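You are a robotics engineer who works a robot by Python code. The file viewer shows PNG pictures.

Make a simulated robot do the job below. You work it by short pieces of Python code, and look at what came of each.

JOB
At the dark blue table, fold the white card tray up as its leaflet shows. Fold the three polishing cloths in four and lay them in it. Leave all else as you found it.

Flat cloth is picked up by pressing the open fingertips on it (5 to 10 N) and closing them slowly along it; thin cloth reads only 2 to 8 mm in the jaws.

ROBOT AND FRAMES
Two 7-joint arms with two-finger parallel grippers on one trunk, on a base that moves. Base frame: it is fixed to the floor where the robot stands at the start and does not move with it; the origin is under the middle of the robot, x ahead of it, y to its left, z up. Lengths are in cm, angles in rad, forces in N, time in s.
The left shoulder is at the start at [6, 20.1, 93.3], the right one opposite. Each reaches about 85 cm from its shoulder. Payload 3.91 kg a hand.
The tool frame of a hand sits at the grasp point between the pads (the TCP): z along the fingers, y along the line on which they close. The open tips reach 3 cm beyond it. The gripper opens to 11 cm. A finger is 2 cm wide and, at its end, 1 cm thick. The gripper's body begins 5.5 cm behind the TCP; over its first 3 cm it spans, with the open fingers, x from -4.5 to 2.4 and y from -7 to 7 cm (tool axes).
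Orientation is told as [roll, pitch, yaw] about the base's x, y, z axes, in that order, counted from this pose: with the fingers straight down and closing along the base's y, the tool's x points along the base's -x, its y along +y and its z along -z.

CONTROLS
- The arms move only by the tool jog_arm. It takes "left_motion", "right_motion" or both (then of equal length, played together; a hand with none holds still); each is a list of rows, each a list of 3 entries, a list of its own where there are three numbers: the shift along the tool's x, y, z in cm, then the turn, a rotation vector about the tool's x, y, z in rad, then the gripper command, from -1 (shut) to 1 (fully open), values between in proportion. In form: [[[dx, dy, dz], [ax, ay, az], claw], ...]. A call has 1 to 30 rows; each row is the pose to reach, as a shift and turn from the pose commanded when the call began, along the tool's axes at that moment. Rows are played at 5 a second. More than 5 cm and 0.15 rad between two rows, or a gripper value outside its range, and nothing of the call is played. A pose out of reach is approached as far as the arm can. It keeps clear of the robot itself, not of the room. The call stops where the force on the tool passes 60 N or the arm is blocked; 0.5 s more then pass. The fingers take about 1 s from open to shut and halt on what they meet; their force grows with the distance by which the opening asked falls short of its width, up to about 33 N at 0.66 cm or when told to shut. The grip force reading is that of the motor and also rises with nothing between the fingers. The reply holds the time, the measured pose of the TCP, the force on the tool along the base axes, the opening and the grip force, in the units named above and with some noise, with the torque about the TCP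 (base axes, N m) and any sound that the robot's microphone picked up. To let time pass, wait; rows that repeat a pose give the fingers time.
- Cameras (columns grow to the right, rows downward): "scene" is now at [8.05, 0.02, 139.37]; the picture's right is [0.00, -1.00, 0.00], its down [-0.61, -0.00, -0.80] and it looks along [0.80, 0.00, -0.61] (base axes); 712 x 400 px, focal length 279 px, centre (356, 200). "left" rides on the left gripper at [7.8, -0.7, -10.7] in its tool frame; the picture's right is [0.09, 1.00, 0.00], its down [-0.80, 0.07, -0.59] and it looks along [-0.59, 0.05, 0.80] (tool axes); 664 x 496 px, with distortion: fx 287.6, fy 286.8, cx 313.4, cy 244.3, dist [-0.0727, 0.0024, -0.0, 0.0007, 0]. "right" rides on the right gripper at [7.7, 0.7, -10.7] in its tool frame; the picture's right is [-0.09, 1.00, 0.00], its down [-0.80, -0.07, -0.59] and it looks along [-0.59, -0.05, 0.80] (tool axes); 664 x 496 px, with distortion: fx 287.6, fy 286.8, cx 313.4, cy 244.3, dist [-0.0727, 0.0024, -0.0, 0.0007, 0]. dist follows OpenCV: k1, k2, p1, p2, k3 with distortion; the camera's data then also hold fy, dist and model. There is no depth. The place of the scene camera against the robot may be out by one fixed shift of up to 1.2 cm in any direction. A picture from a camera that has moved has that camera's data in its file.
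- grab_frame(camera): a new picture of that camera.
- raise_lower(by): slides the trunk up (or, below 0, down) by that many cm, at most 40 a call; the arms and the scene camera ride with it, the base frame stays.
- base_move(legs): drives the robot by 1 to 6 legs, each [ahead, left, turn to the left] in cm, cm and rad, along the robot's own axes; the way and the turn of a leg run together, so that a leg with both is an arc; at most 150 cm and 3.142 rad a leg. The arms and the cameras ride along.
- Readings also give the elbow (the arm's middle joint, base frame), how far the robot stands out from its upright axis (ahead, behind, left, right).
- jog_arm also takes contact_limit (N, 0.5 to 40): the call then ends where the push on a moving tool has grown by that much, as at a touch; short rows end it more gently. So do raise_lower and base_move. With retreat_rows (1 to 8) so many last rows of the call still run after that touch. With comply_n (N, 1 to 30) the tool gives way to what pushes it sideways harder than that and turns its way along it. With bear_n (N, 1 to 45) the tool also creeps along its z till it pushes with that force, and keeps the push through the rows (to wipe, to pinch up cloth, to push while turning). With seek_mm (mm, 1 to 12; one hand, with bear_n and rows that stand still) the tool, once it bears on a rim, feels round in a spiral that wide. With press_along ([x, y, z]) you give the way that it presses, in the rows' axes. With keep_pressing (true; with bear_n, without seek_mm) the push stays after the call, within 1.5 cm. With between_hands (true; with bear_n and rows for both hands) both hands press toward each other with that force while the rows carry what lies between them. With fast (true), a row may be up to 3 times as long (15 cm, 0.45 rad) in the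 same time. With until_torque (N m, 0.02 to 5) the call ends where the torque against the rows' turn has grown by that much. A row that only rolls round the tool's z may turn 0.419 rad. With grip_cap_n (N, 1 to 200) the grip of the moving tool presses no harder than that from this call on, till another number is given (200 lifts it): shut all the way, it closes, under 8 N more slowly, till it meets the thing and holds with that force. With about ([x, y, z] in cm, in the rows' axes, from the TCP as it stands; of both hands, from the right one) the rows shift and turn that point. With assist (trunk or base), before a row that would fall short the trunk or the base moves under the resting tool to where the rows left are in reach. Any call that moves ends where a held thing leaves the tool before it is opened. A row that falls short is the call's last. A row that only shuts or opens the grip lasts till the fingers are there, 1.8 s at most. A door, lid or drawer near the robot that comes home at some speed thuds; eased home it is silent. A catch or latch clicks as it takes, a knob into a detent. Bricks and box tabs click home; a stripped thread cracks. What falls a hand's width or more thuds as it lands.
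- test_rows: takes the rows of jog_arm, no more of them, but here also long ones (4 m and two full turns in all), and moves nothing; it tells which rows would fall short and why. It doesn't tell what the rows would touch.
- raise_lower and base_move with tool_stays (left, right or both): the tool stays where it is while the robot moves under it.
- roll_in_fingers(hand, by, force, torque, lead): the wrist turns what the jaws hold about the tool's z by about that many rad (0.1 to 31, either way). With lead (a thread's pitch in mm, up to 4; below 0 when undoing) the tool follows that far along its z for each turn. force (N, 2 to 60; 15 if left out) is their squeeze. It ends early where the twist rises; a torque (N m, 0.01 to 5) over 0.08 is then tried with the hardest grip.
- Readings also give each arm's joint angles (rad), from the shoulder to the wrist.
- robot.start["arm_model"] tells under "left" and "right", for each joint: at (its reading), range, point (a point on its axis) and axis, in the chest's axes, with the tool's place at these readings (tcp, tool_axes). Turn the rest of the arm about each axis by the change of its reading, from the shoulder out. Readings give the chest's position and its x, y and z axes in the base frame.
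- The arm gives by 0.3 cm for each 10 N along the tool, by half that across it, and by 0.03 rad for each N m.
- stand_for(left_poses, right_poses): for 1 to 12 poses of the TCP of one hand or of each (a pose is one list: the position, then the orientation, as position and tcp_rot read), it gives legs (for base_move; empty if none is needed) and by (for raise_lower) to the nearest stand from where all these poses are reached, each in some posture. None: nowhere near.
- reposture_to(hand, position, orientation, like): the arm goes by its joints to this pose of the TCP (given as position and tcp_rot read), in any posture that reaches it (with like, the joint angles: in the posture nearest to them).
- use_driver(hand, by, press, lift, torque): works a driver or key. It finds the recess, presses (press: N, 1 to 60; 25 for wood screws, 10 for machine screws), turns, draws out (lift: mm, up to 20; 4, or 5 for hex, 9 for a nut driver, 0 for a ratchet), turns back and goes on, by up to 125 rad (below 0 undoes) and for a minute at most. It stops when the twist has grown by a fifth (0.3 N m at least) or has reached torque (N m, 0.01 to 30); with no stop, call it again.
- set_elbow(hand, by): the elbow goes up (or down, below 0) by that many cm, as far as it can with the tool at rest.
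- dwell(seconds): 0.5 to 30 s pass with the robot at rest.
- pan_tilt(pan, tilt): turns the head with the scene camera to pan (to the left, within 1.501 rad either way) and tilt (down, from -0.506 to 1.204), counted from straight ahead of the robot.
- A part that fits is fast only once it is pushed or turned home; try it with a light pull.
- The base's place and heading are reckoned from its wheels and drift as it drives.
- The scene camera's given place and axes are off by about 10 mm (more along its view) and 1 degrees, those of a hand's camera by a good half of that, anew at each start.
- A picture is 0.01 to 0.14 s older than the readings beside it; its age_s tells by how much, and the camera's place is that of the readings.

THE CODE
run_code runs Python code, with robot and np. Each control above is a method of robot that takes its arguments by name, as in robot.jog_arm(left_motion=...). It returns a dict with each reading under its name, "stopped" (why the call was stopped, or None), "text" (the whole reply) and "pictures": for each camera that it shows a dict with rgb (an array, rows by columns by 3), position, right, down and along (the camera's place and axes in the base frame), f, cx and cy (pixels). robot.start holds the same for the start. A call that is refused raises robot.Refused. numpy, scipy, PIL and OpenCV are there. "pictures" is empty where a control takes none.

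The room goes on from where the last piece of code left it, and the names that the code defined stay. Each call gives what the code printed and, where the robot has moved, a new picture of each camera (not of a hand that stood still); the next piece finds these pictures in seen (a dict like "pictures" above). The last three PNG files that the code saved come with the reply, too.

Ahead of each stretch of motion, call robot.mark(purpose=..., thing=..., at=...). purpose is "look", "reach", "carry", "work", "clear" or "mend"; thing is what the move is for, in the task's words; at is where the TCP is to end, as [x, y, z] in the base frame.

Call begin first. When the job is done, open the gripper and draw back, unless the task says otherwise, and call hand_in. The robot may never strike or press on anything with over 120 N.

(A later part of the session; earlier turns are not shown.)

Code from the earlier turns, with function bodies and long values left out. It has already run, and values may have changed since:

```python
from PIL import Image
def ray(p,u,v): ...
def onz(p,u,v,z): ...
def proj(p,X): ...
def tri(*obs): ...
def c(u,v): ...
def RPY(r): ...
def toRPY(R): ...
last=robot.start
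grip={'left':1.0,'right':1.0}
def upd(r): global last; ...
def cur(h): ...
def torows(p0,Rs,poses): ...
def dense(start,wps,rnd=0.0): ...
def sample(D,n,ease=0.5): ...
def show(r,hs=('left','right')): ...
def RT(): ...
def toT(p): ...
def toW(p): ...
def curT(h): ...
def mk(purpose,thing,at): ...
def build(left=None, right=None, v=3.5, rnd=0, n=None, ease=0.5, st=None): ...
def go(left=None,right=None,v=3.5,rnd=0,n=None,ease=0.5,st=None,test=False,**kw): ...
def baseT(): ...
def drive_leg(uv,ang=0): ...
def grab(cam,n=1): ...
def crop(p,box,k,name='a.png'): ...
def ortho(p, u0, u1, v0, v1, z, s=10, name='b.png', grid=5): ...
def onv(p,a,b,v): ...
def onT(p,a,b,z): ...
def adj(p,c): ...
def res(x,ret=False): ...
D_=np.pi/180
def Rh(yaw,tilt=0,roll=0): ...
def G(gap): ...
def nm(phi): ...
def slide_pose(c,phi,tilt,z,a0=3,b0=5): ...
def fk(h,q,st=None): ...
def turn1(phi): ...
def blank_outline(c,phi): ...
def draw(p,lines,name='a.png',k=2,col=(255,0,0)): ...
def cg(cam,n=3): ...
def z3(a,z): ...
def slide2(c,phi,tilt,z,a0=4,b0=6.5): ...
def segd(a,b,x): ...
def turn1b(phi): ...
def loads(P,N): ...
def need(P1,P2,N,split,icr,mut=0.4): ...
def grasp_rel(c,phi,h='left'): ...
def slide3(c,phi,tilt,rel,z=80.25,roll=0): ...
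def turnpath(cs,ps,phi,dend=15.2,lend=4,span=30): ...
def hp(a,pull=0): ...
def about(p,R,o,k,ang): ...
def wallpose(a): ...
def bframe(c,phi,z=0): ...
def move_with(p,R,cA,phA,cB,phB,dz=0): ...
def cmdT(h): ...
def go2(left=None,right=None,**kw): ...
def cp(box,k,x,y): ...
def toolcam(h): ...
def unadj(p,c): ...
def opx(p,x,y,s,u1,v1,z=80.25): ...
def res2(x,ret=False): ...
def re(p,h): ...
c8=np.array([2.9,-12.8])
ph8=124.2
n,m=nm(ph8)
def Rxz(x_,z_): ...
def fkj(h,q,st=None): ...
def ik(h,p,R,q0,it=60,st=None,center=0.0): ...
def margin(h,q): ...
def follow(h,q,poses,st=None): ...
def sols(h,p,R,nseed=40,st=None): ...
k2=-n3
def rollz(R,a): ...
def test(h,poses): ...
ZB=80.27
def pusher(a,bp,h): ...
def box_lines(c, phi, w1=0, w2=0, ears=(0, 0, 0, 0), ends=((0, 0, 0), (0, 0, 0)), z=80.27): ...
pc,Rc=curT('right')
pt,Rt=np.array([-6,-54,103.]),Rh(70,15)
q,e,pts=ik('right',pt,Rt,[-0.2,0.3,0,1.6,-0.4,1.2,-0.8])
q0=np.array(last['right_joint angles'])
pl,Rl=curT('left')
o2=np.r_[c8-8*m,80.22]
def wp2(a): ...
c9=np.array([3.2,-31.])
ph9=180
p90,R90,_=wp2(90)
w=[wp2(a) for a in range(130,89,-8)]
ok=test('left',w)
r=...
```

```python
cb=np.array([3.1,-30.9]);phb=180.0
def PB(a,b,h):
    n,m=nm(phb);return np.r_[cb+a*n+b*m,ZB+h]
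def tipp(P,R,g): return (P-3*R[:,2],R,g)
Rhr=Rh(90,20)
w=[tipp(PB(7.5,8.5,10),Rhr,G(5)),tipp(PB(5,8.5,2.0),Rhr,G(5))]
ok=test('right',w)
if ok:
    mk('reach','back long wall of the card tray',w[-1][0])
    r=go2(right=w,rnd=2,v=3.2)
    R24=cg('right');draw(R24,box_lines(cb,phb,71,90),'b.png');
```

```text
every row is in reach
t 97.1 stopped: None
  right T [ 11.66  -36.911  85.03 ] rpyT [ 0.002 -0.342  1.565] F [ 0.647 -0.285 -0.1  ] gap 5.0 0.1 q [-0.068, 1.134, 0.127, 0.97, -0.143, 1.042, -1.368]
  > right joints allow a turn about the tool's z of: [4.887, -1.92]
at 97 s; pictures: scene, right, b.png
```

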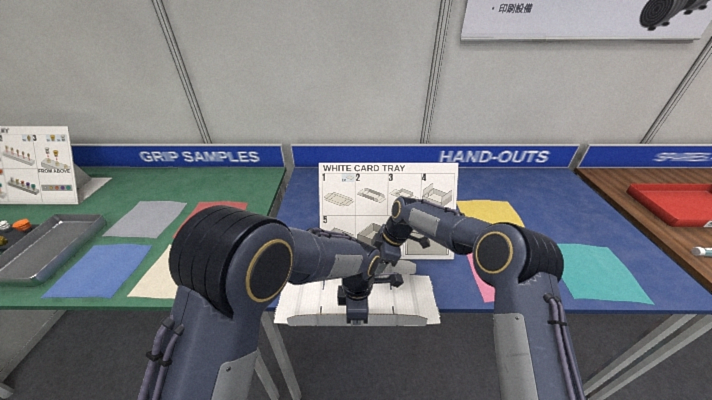

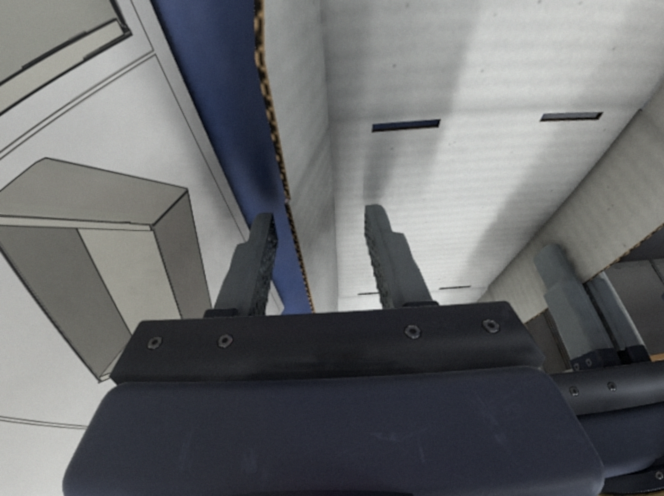

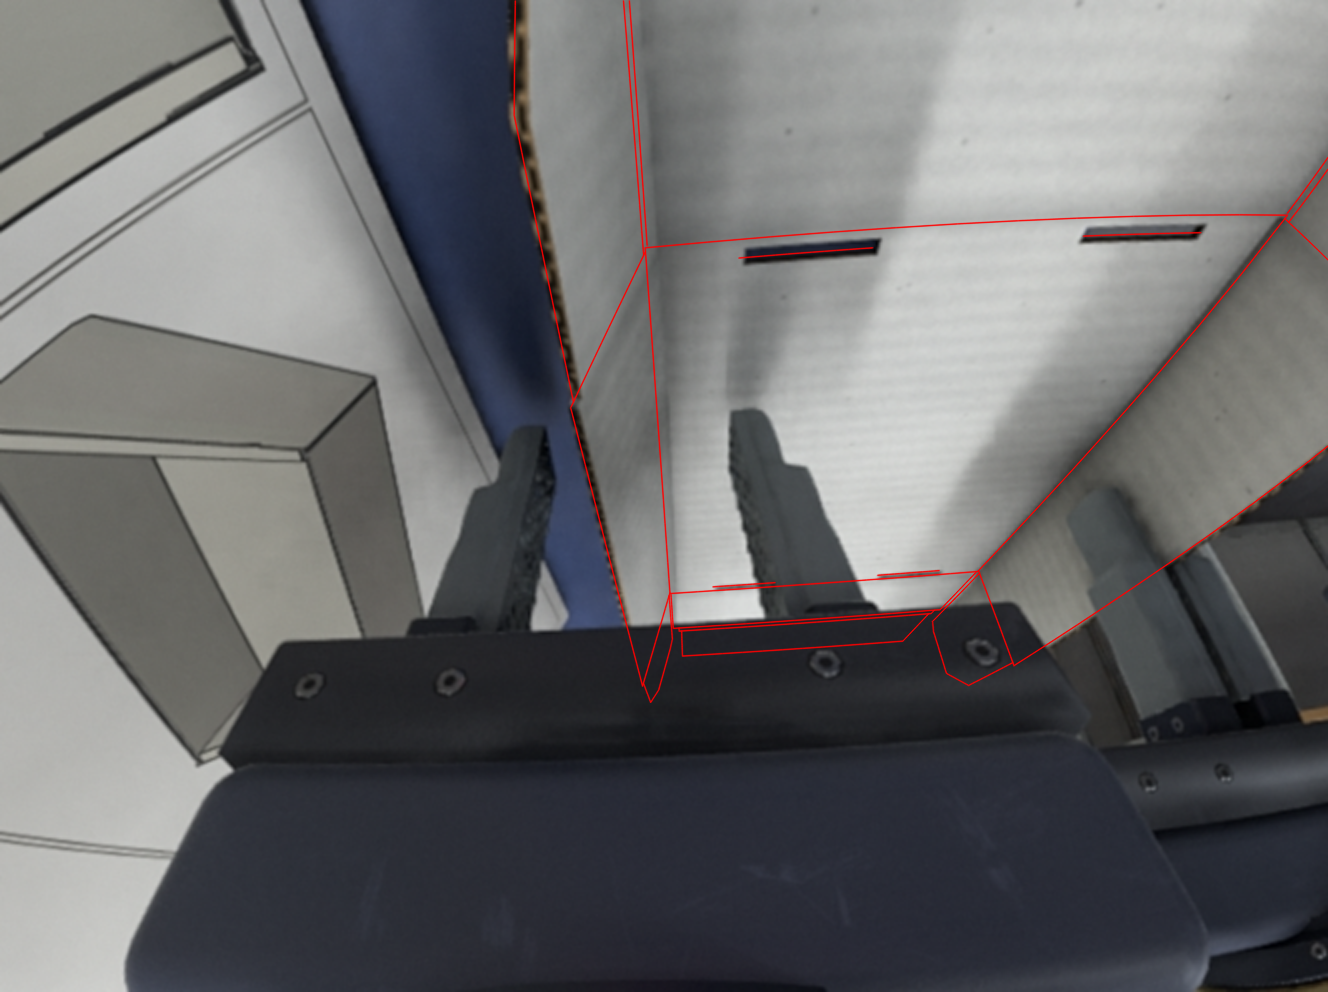

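```python
mk('reach','back long wall of the card tray',tipp(PB(5,8.0,2.0),Rhr,-1)[0])
st=curT('right');pz=tipp(PB(5,8.0,2.0),Rhr,-1)
r=upd(robot.jog_arm(right_motion=torows(*st,[(pz[0],pz[1],G(3.5)),pz])));grip['right']=-1;show(r,['right'])
Rle=Rh(90,-15)
pl,Rl=cmdT('left')
w=[(pl+[-0.5,0,0.3],Rl,G(4.5)),(pl+[-1,0.5,5.5],Rl,G(4.5)),tipp(PB(-14,-1,8.5),Rle,G(1.5)),tipp(PB(-15,10.3,8),Rle,-1),tipp(PB(-15,10.3,2),Rle,-1)]
poses=[w[0],w[0],w[0]]+sample(dense(w[0],w[1:],1.5),15)
ok=test('left',poses)
if ok:
    mk('reach','back left ear of the card tray',w[-1][0])
    r=upd(robot.jog_arm(left_motion=torows(pl,Rl,poses)));grip['left']=-1;show(r,['left'])
    L25=cg('left');draw(L25,box_lines(cb,phb,90,67),'a.png');R25=cg('right');draw(R25,box_lines(cb,phb,90,67),'b.png');
```

```text
t 98.2 stopped: None
  right T [ 10.967 -36.976  85.15 ] rpyT [ 0.003 -0.356  1.574] F [-2.172  0.401  2.3  ] gap 0.23 33.2 q [-0.056, 1.114, 0.138, 1.012, -0.138, 1.023, -1.381]
  > right joints allow a turn about the tool's z of: [4.887, -1.92]
every row is in reach
t 102.2 stopped: None
  left T [ 13.281 -15.1    85.   ] rpyT [0.007 0.267 1.57 ] F [ 0.289 -0.081 -0.1  ] gap 0.0 24.2 q [-0.051, 1.124, -0.14, 0.876, 0.047, 1.15, 1.538]
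  > left joints allow a turn about the tool's z of: [4.887, -1.571]
at 102 s; pictures: scene, right, left, a.png, b.png
```

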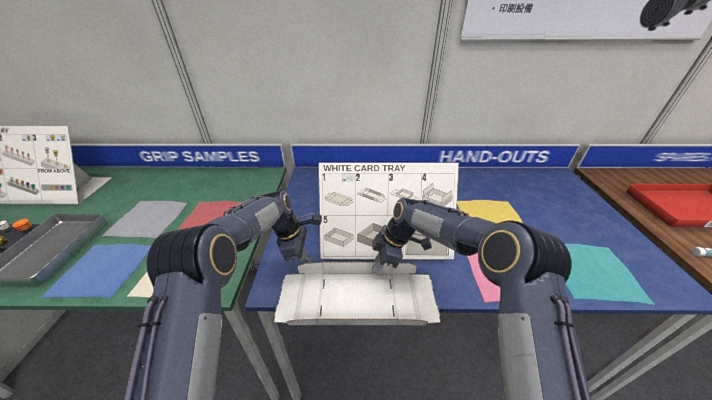

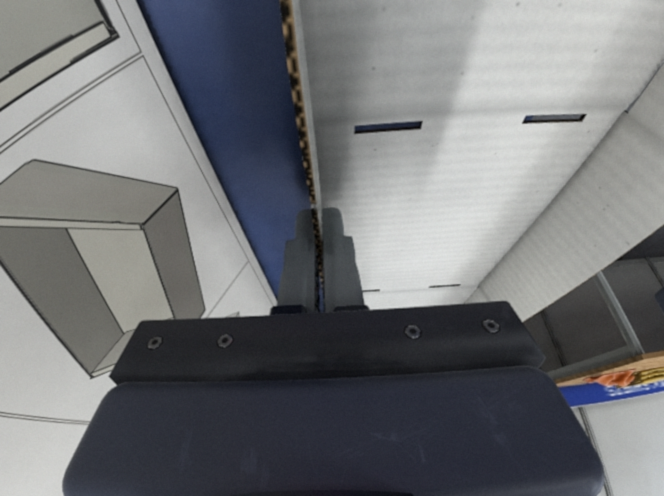

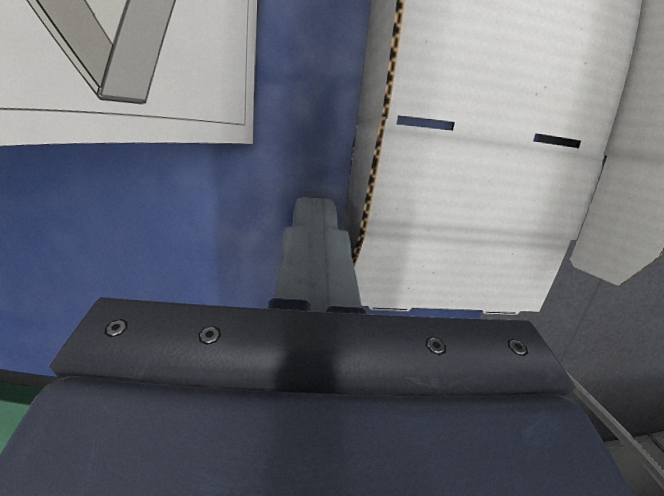

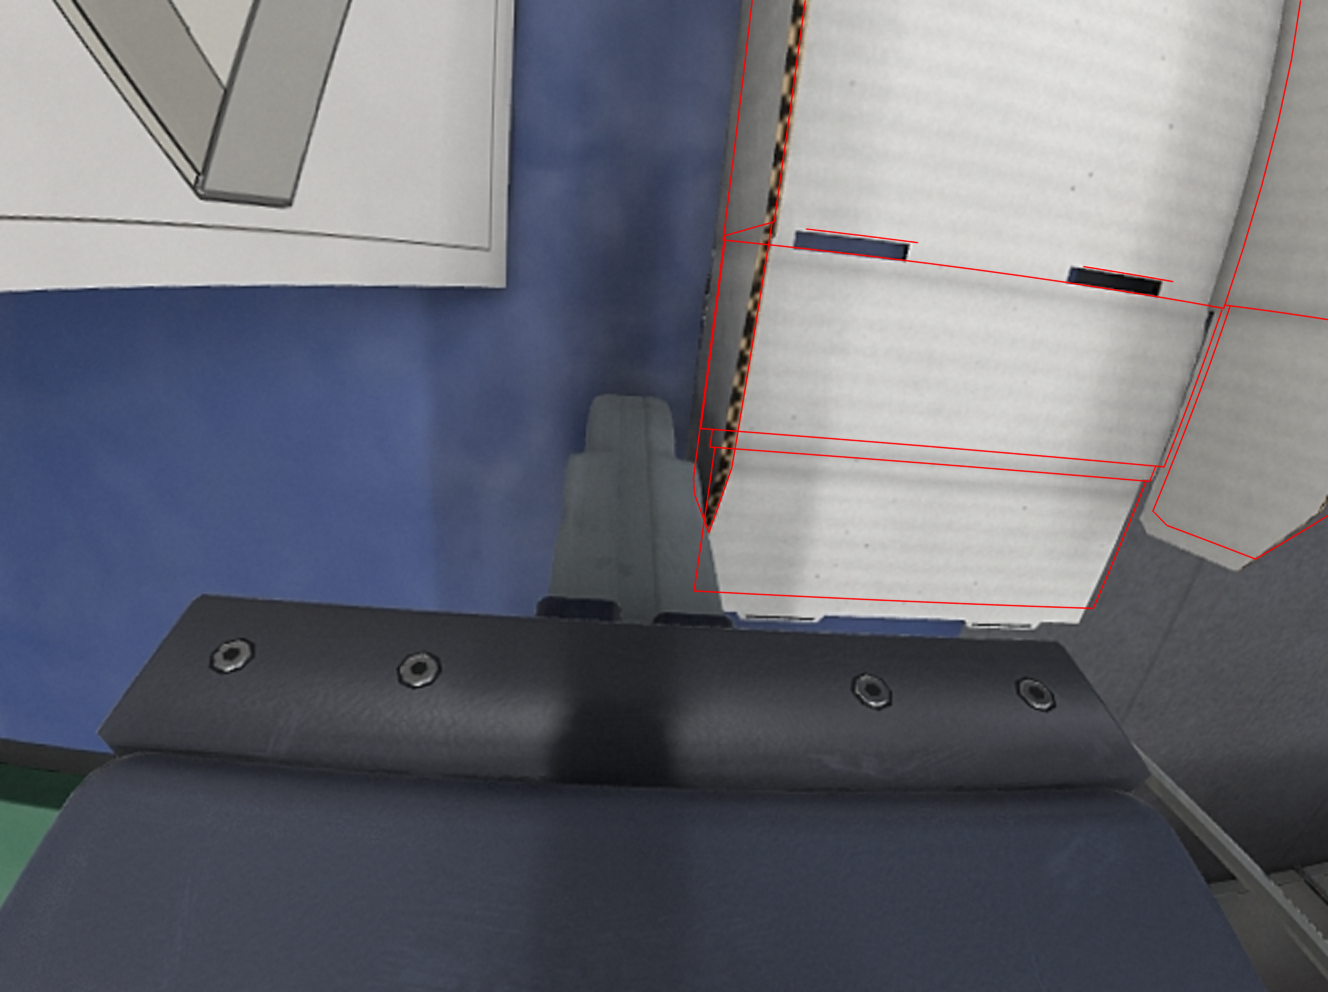

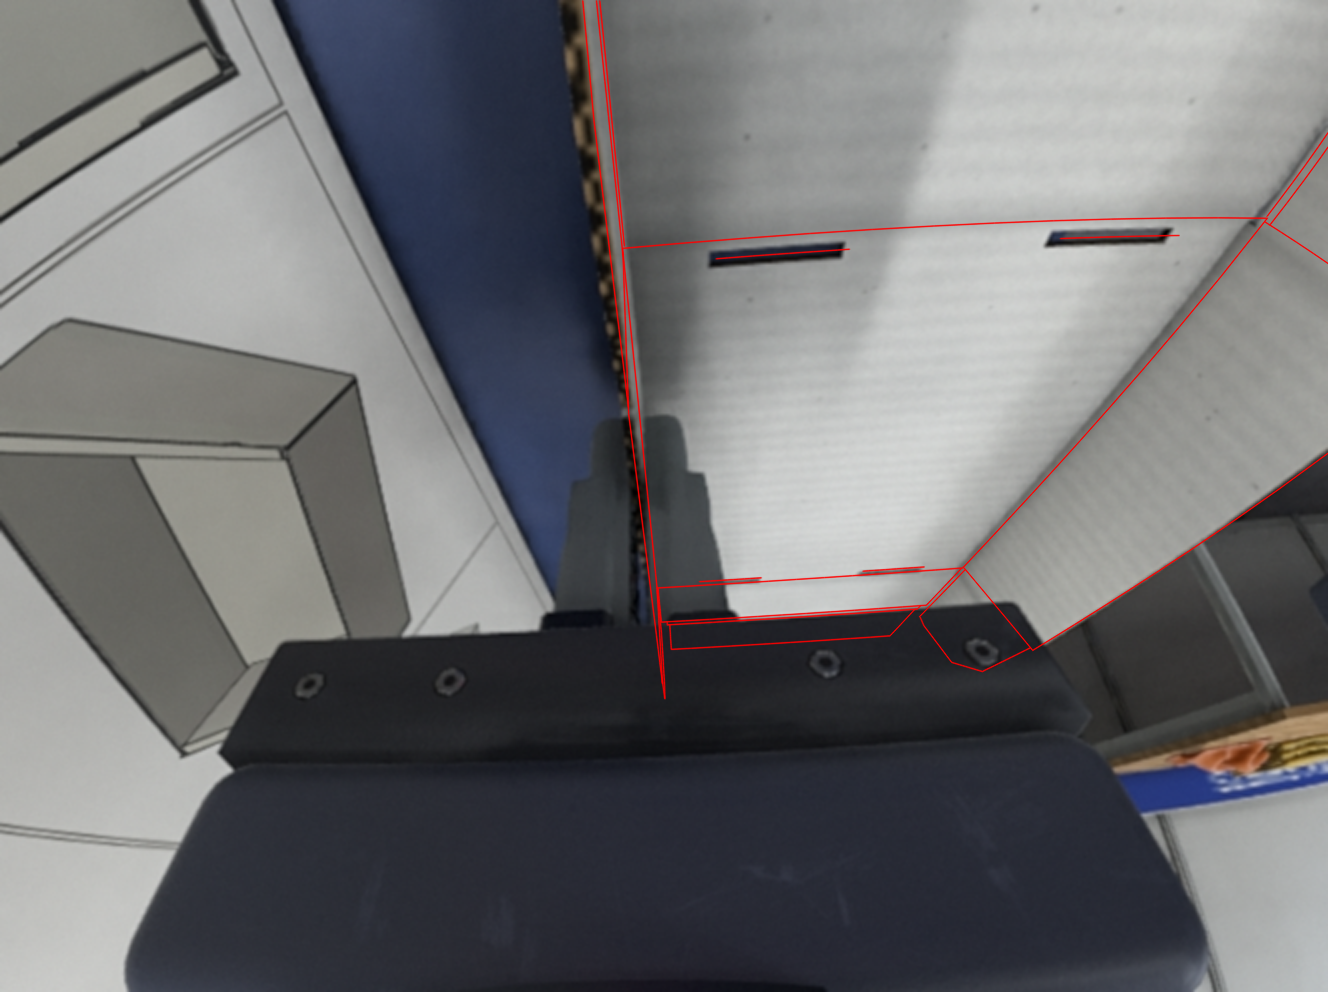

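```python
cb=np.array([3.3,-30.75])
def earpt(sa,sb,ea,wall=90,s=4.8,h=1.7):
    e=ea*D_;k_=np.sin(wall*D_)
    P=np.array([sa*(10.0+s*np.cos(e)),sb*(8-s*np.sin(e)*k_)])
    lean=max(0,np.cos(wall*D_))*4.6*max(0,np.cos(e))
    P[1]+=sb*lean
    nr=np.array([-sa*np.sin(e),-sb*np.cos(e)])
    P=P-nr*(0.2+0.9*(abs(nr[0])+abs(nr[1])))
    return PB(P[0],P[1],h)
w=[tipp(earpt(-1,1,ea),Rle,-1) for ea in range(10,143,12)]
ok=test('left',w)
if ok:
    mk('work','back left ear of the card tray',w[-1][0])
    r=go2(left=w,v=1.0,rnd=0.5,ease=0.3,contact_limit=6)
    L26=cg('left');draw(L26,box_lines(cb,phb,90,67,(0,142,0,0)),'a.png');
```

```text
every row is in reach
t 108.3 stopped: None
  left T [  7.21  -22.871  84.93 ] rpyT [-0.002  0.258  1.568] F [-0.247 -0.139 -0.6  ] gap 0.0 24.1 q [-0.204, 1.005, -0.129, 1.232, 0.021, 0.918, 1.686]
  > left joints allow a turn about the tool's z of: [5.236, -1.745]
at 108 s; pictures: scene, left, a.png
```

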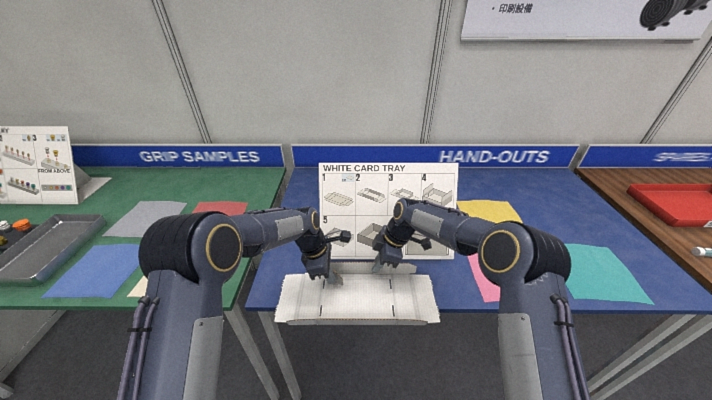

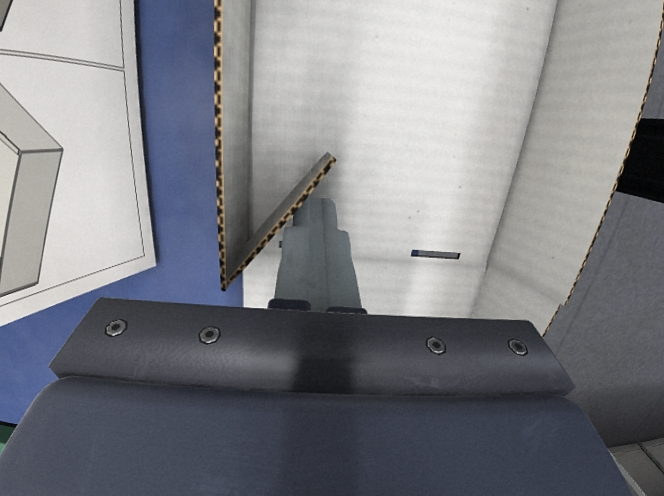

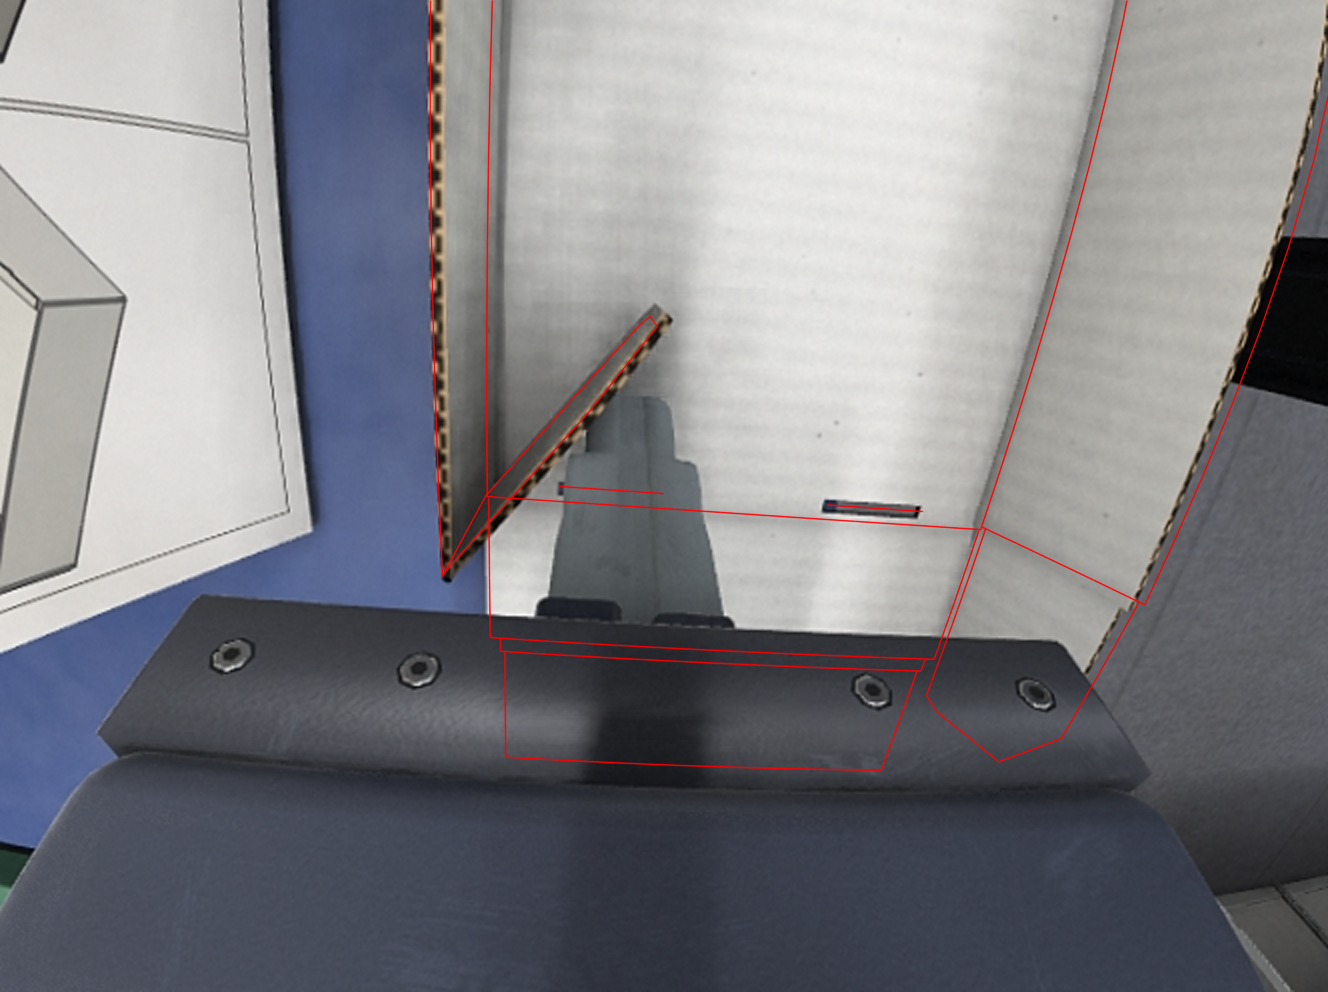

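```python
w=[tipp(earpt(-1,1,ea),Rle,-1) for ea in (150,158,166)]
mk('work','back left ear of the card tray',w[-1][0])
r=go2(left=w,n=6,ease=0,contact_limit=4)
def toB(P):
    n,m=nm(phb);d=np.array(P)[:2]-cb;return np.array([d@n,d@m,P[2]-ZB])
def tipB(h):
    p,R=curT(h);return toB(p+3*R[:,2])
print(tipB('left'),[toB(earpt(-1,1,e_)) for e_ in(142,150,158,166)])
L27=cg('left');draw(L27,box_lines(cb,phb,90,68,(0,150,0,0)),'a.png');
```

```text
t 109.9 stopped: None
  left T [  8.893 -24.318  84.86 ] rpyT [0.    0.258 1.577] F [-0.428  0.327  0.9  ] gap 0.0 24.3 q [-0.22, 1.063, -0.131, 1.129, 0.028, 0.963, 1.712]
  > left joints allow a turn about the tool's z of: [5.236, -1.745]
[-5.666  5.597  1.689] [array([-7.118,  3.892,  1.7  ]), array([-6.558,  4.362,  1.7  ]), array([-6.063,  4.93 ,  1.7  ]), array([-5.655,  5.586,  1.7  ])]
at 110 s; pictures: scene, left, a.png
```

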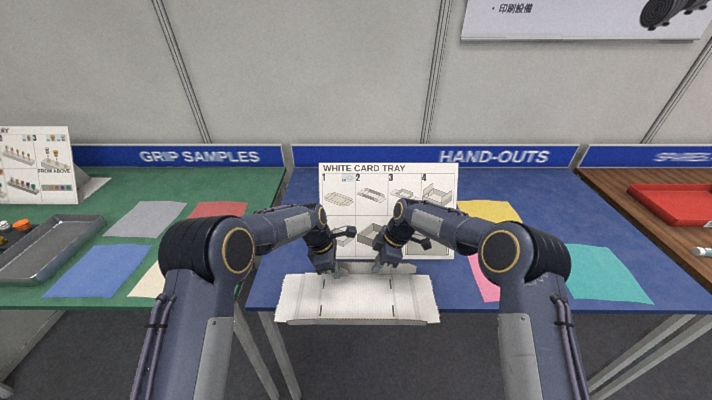

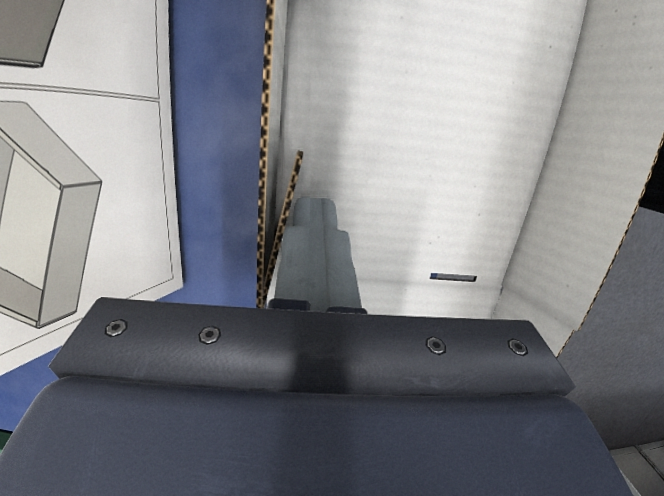

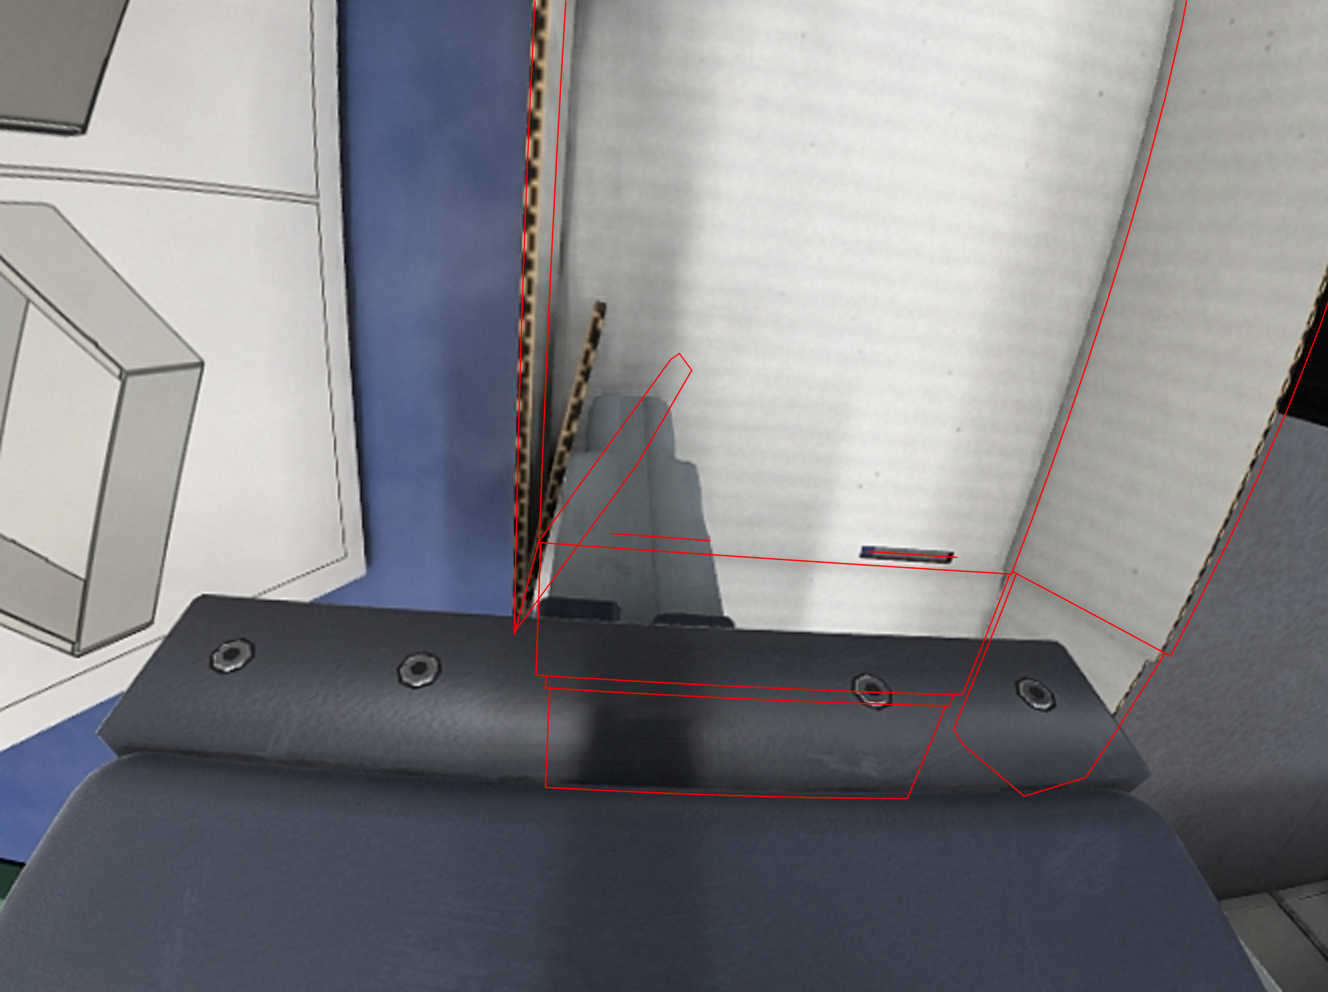

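```python
w=[tipp(PB(-7.8,3.2,2.2),Rle,-1),tipp(PB(-11.5,1.0,4),Rle,-1),tipp(PB(-14,-6,7),Rle,-1),tipp(PB(-14.8,-12.3,6.8),Rle,-1),tipp(PB(-14.8,-12.3,2.0),Rle,-1)]
mk('reach','front left ear of the card tray',w[-1][0])
r=go2(left=w,v=2.4,rnd=1.2)
S28=cg('scene');L28=cg('left');draw(L28,box_lines(cb,phb,90,68,(0,82,0,0)),'b.png');
w=[tipp(earpt(-1,-1,ea,68),Rle,-1) for ea in range(10,167,12)]+[tipp(PB(-5.5,-6.6,1.7),Rle,-1)]
print([toB(x_[0]+3*Rle[:,2]).round(1) for x_ in w])
ok=test('left',w)
if ok:
    mk('work','front left ear of the card tray',w[-1][0])
    r=go2(left=w,v=1.0,rnd=0.5,ease=0.3,contact_limit=5)
    L29=cg('left');draw(L29,box_lines(cb,phb,90,62,(0,82,0,165)),'a.png');
```

```text
t 112.8 stopped: None
  left T [ -8.999 -15.041  85.07 ] rpyT [0.002 0.267 1.568] F [ 0.154 -0.562  0.   ] gap 0.0 24.8 q [-0.098, 0.611, -0.141, 1.95, -0.003, 0.586, 1.55]
  > left joints allow a turn about the tool's z of: [5.411, -2.443]
[array([-14.9, -10.1,   1.7]), array([-15. ,  -9.2,   1.7]), array([-14.8,  -8.1,   1.7]), array([-14.4,  -7. ,   1.7]), array([-13.8,  -5.9,   1.7]), array([-12.9,  -4.9,   1.7]), array([-11.9,  -4. ,   1.7]), array([-10.8,  -3.5,   1.7]), array([-9.9, -3.4,  1.7]), array([-9. , -3.4,  1.7]), array([-8. , -3.6,  1.7]), array([-7.1, -4.1,  1.7]), array([-6.3, -4.8,  1.7]), array([-5.7, -5.7,  1.7]), array([-5.5, -6.6,  1.7])]
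every row is in reach
t 120.2 stopped: None
  left T [ -3.226 -24.539  84.95 ] rpyT [-0.007  0.26   1.575] F [ 0.273  0.235 -0.3  ] gap 0.0 24.8 q [-0.312, 0.81, -0.155, 1.7, 0.037, 0.648, 1.745]
  > left joints allow a turn about the tool's z of: [5.585, -2.094]
at 120 s; pictures: scene, left, b.png, a.png
```

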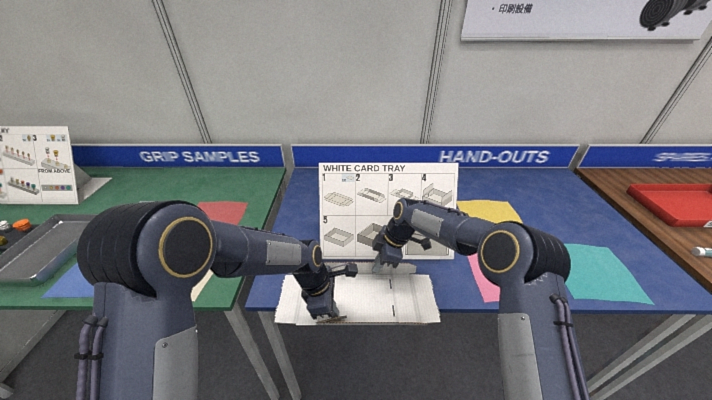

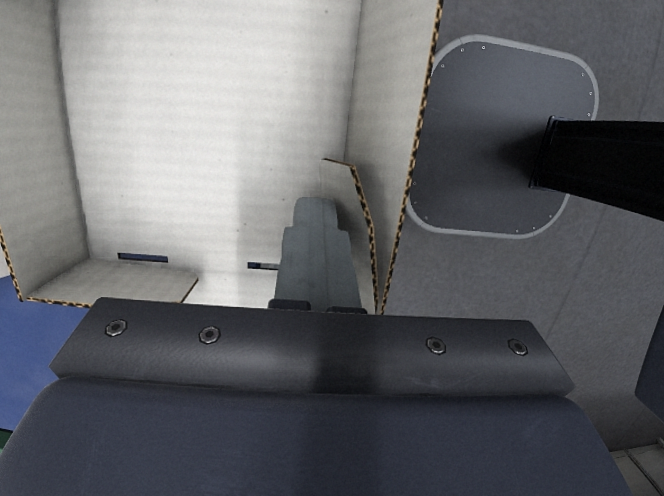

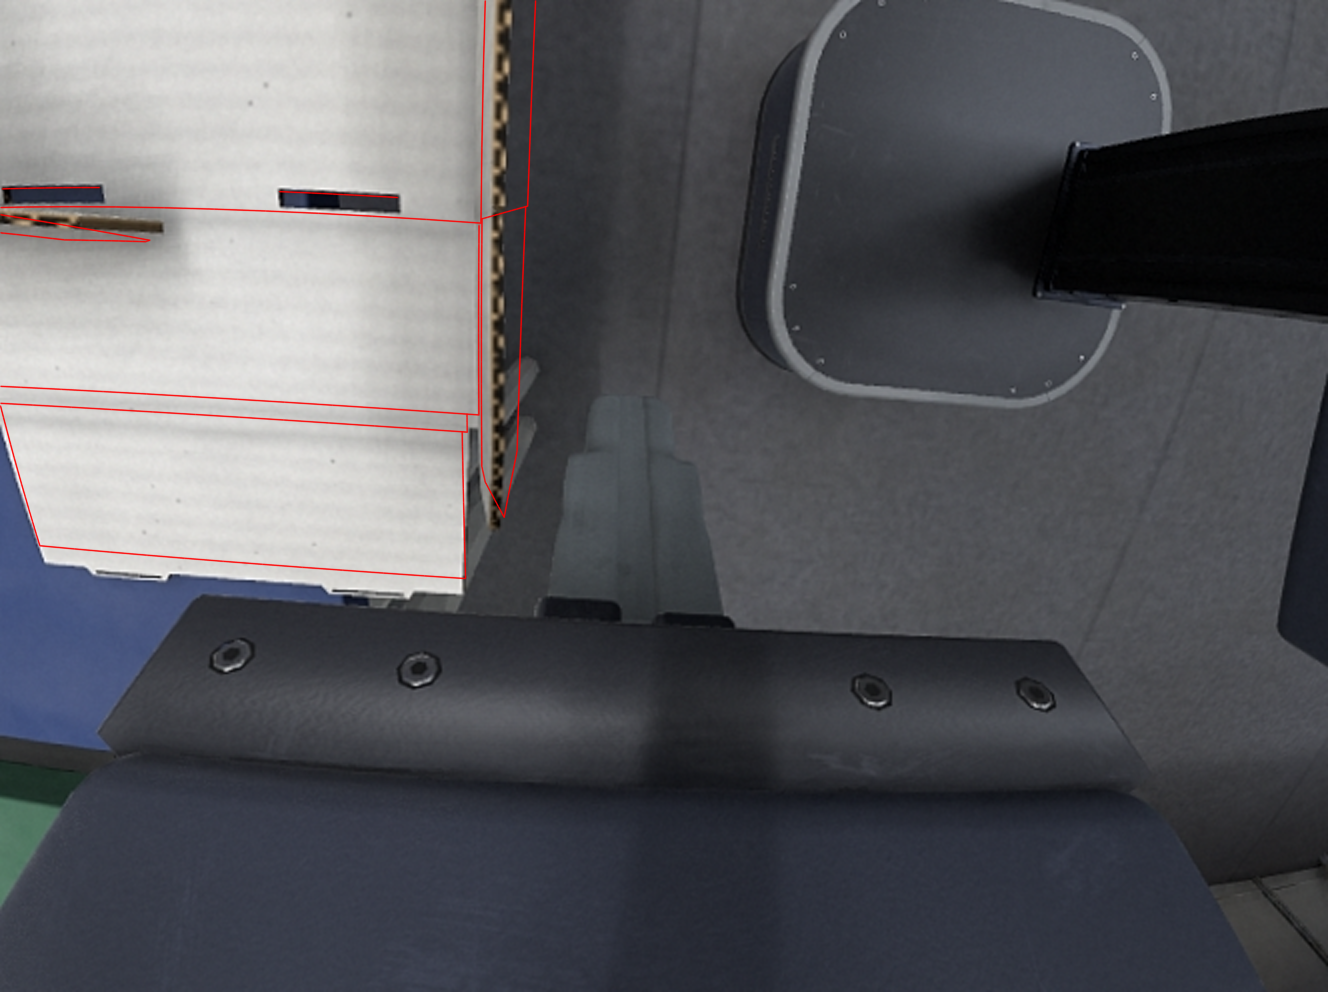

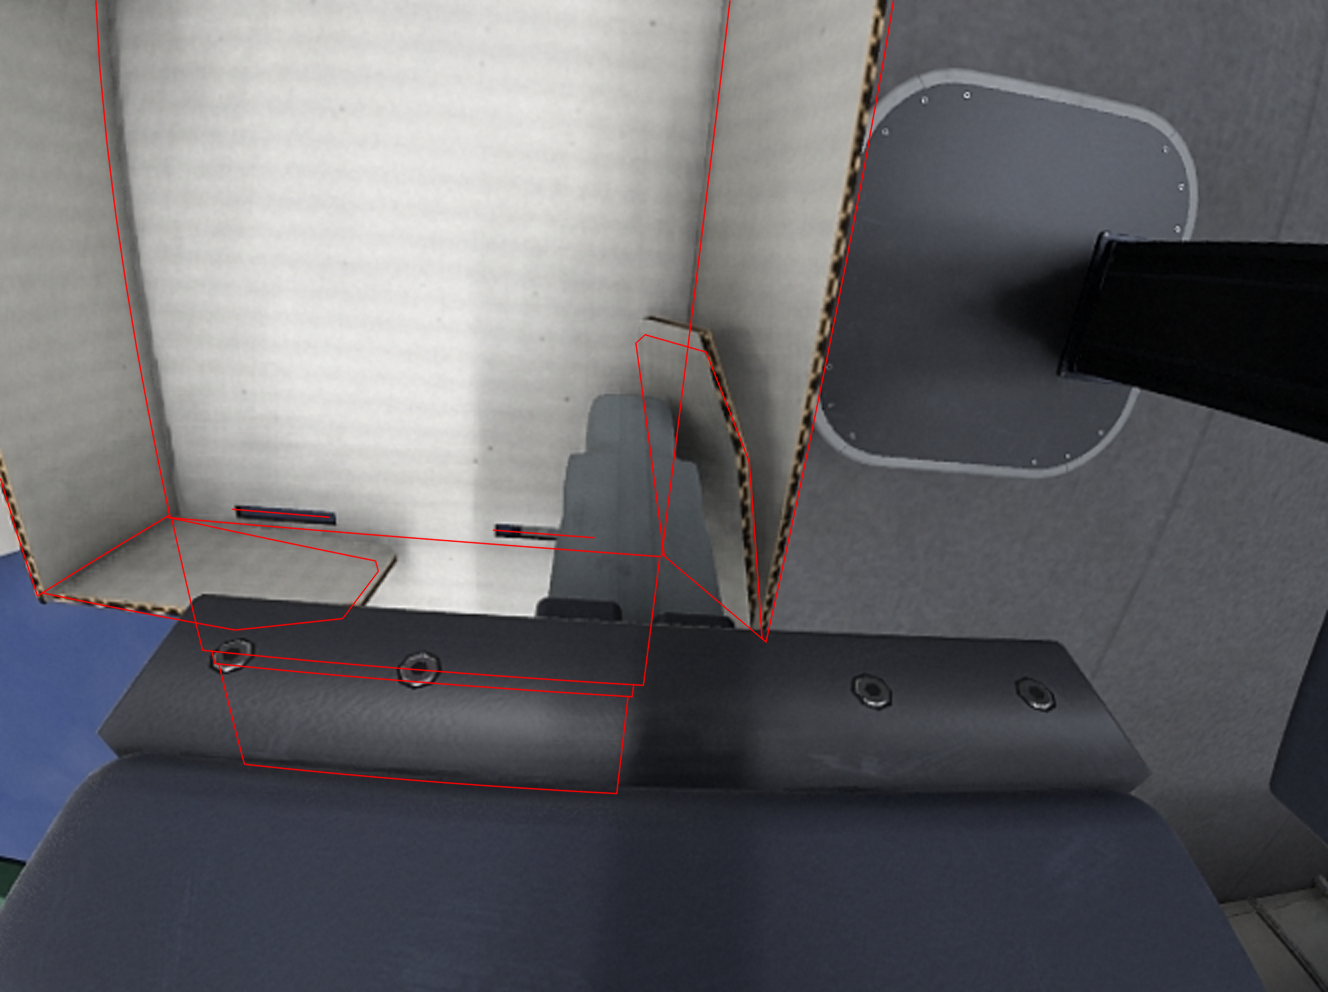

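```python
Rhl=Rh(90,-20)
w=[tipp(PB(-7.3,-4.0,2.4),Rle,-1),tipp(PB(-10.3,-3,4.5),Rle,-1),tipp(PB(-10.5,-3.5,8.3),Rle,G(1.5)),tipp(PB(-6,-8.6,8),Rhl,G(4.5)),tipp(PB(-4,-8.6,1.9),Rhl,G(4.5))]
mk('reach','front long wall of the card tray',w[-1][0])
r=go2(left=w,v=2.2,rnd=1.0)
L30=cg('left');draw(L30,box_lines(cb,phb,90,72,(0,86,0,85)),'a.png');
```

```text
t 122.9 stopped: None
  left T [ -5.352 -25.678  84.91 ] rpyT [0.005 0.351 1.572] F [ 0.401 -0.424 -0.3  ] gap 4.49 0.1 q [-0.246, 0.777, -0.075, 1.78, 0.096, 0.592, 1.682]
  > left joints allow a turn about the tool's z of: [5.585, -2.094]
at 123 s; pictures: scene, left, a.png
```

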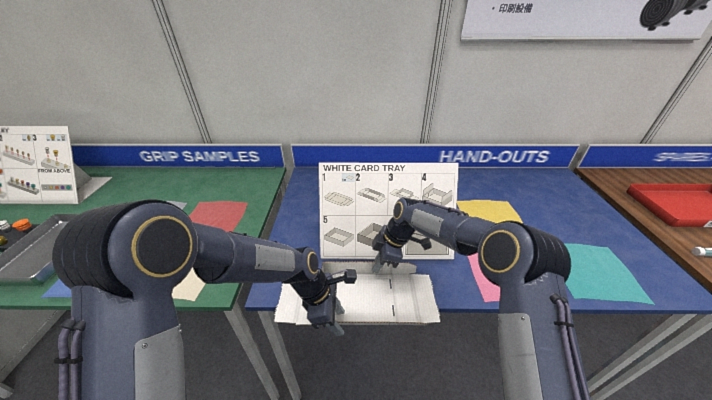

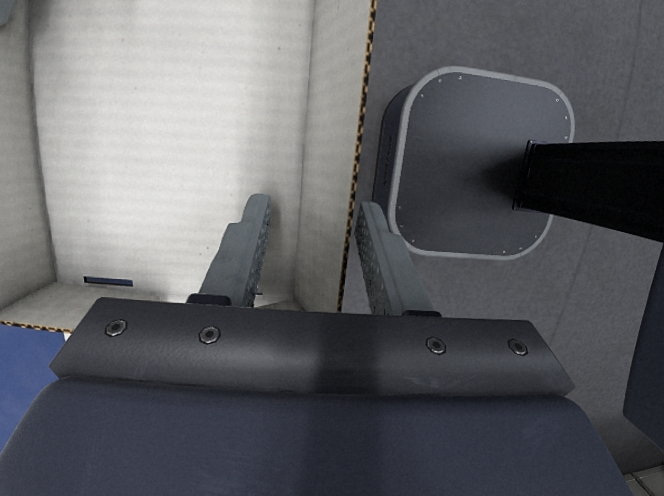

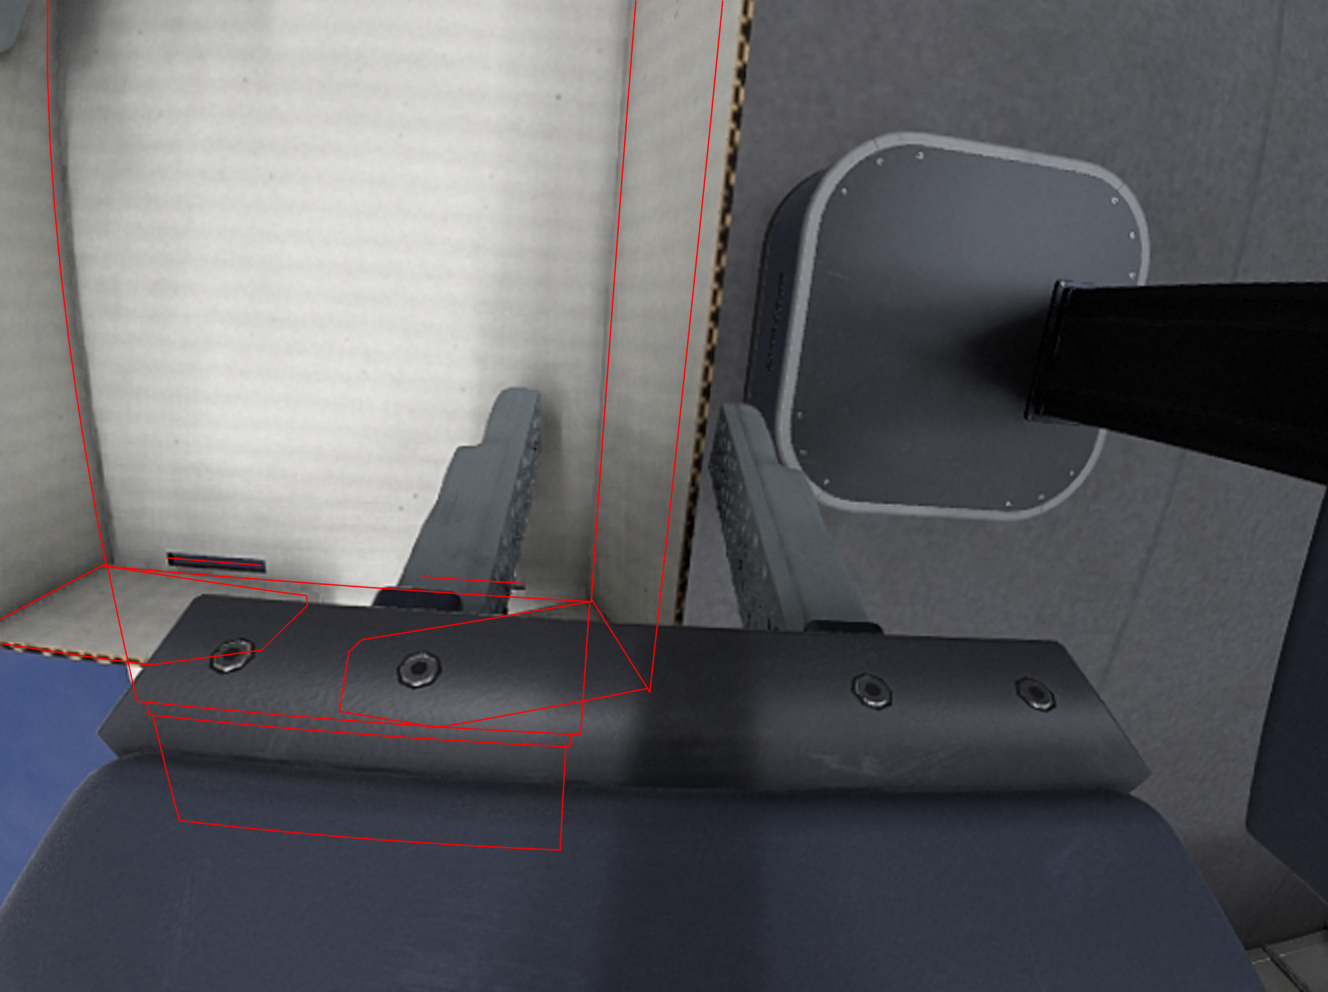

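```python
pz=tipp(PB(-4,-8.0,1.9),Rhl,-1);mk('reach','front long wall of the card tray',pz[0])
r=upd(robot.jog_arm(left_motion=torows(*curT('left'),[(pz[0],pz[1],G(3.2)),pz])));grip['left']=-1;show(r,['left'])
Rre=Rh(90,15);Rre2=Rh(90,15,-12)
pr,Rr=cmdT('right')
w=[(pr+[0.5,0,0.2],Rr,G(4.5)),(pr+[0.7,-1.5,5],Rr,G(4.5)),tipp(PB(12,11,7.5),Rre2,G(1)),tipp(PB(14.8,12.2,6.5),Rre2,-1),tipp(PB(14.8,12.2,2),Rre2,-1)]
poses=[w[0]]*3+sample(dense(w[0],w[1:],1.2),11)
ok=test('right',poses)
if ok:
    mk('reach','back right ear of the card tray',w[-1][0])
    r=upd(robot.jog_arm(right_motion=torows(pr,Rr,poses)));grip['right']=-1;show(r,['right','left'])
    R31=cg('right');draw(R31,box_lines(cb,phb,71,90,(0,86,0,85)),'a.png');
```

```text
t 123.7 stopped: None
  left T [ -4.666 -25.714  85.03 ] rpyT [-0.003  0.351  1.568] F [ 0.1   -0.755  0.1  ] gap 0.21 32.7 q [-0.246, 0.784, -0.075, 1.758, 0.094, 0.6, 1.679]
  > left joints allow a turn about the tool's z of: [5.585, -2.094]
every row is in reach
t 126.9 stopped: None
  right T [ 14.969 -46.27   85.1  ] rpyT [-0.211 -0.258  1.573] F [0.466 0.181 0.3  ] gap 0.0 25.5 q [0.042, 1.04, 0.087, 1.063, -0.222, 0.836, -1.454]
  left T [ -4.669 -25.724  85.05 ] rpyT [-0.003  0.351  1.568] F [-0.027 -0.096 -0.3  ] gap 0.21 33.0 q [-0.246, 0.782, -0.075, 1.759, 0.094, 0.599, 1.679]
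  > right joints allow a turn about the tool's z of: [5.061, -1.745]
at 127 s; pictures: scene, right, left, a.png
```

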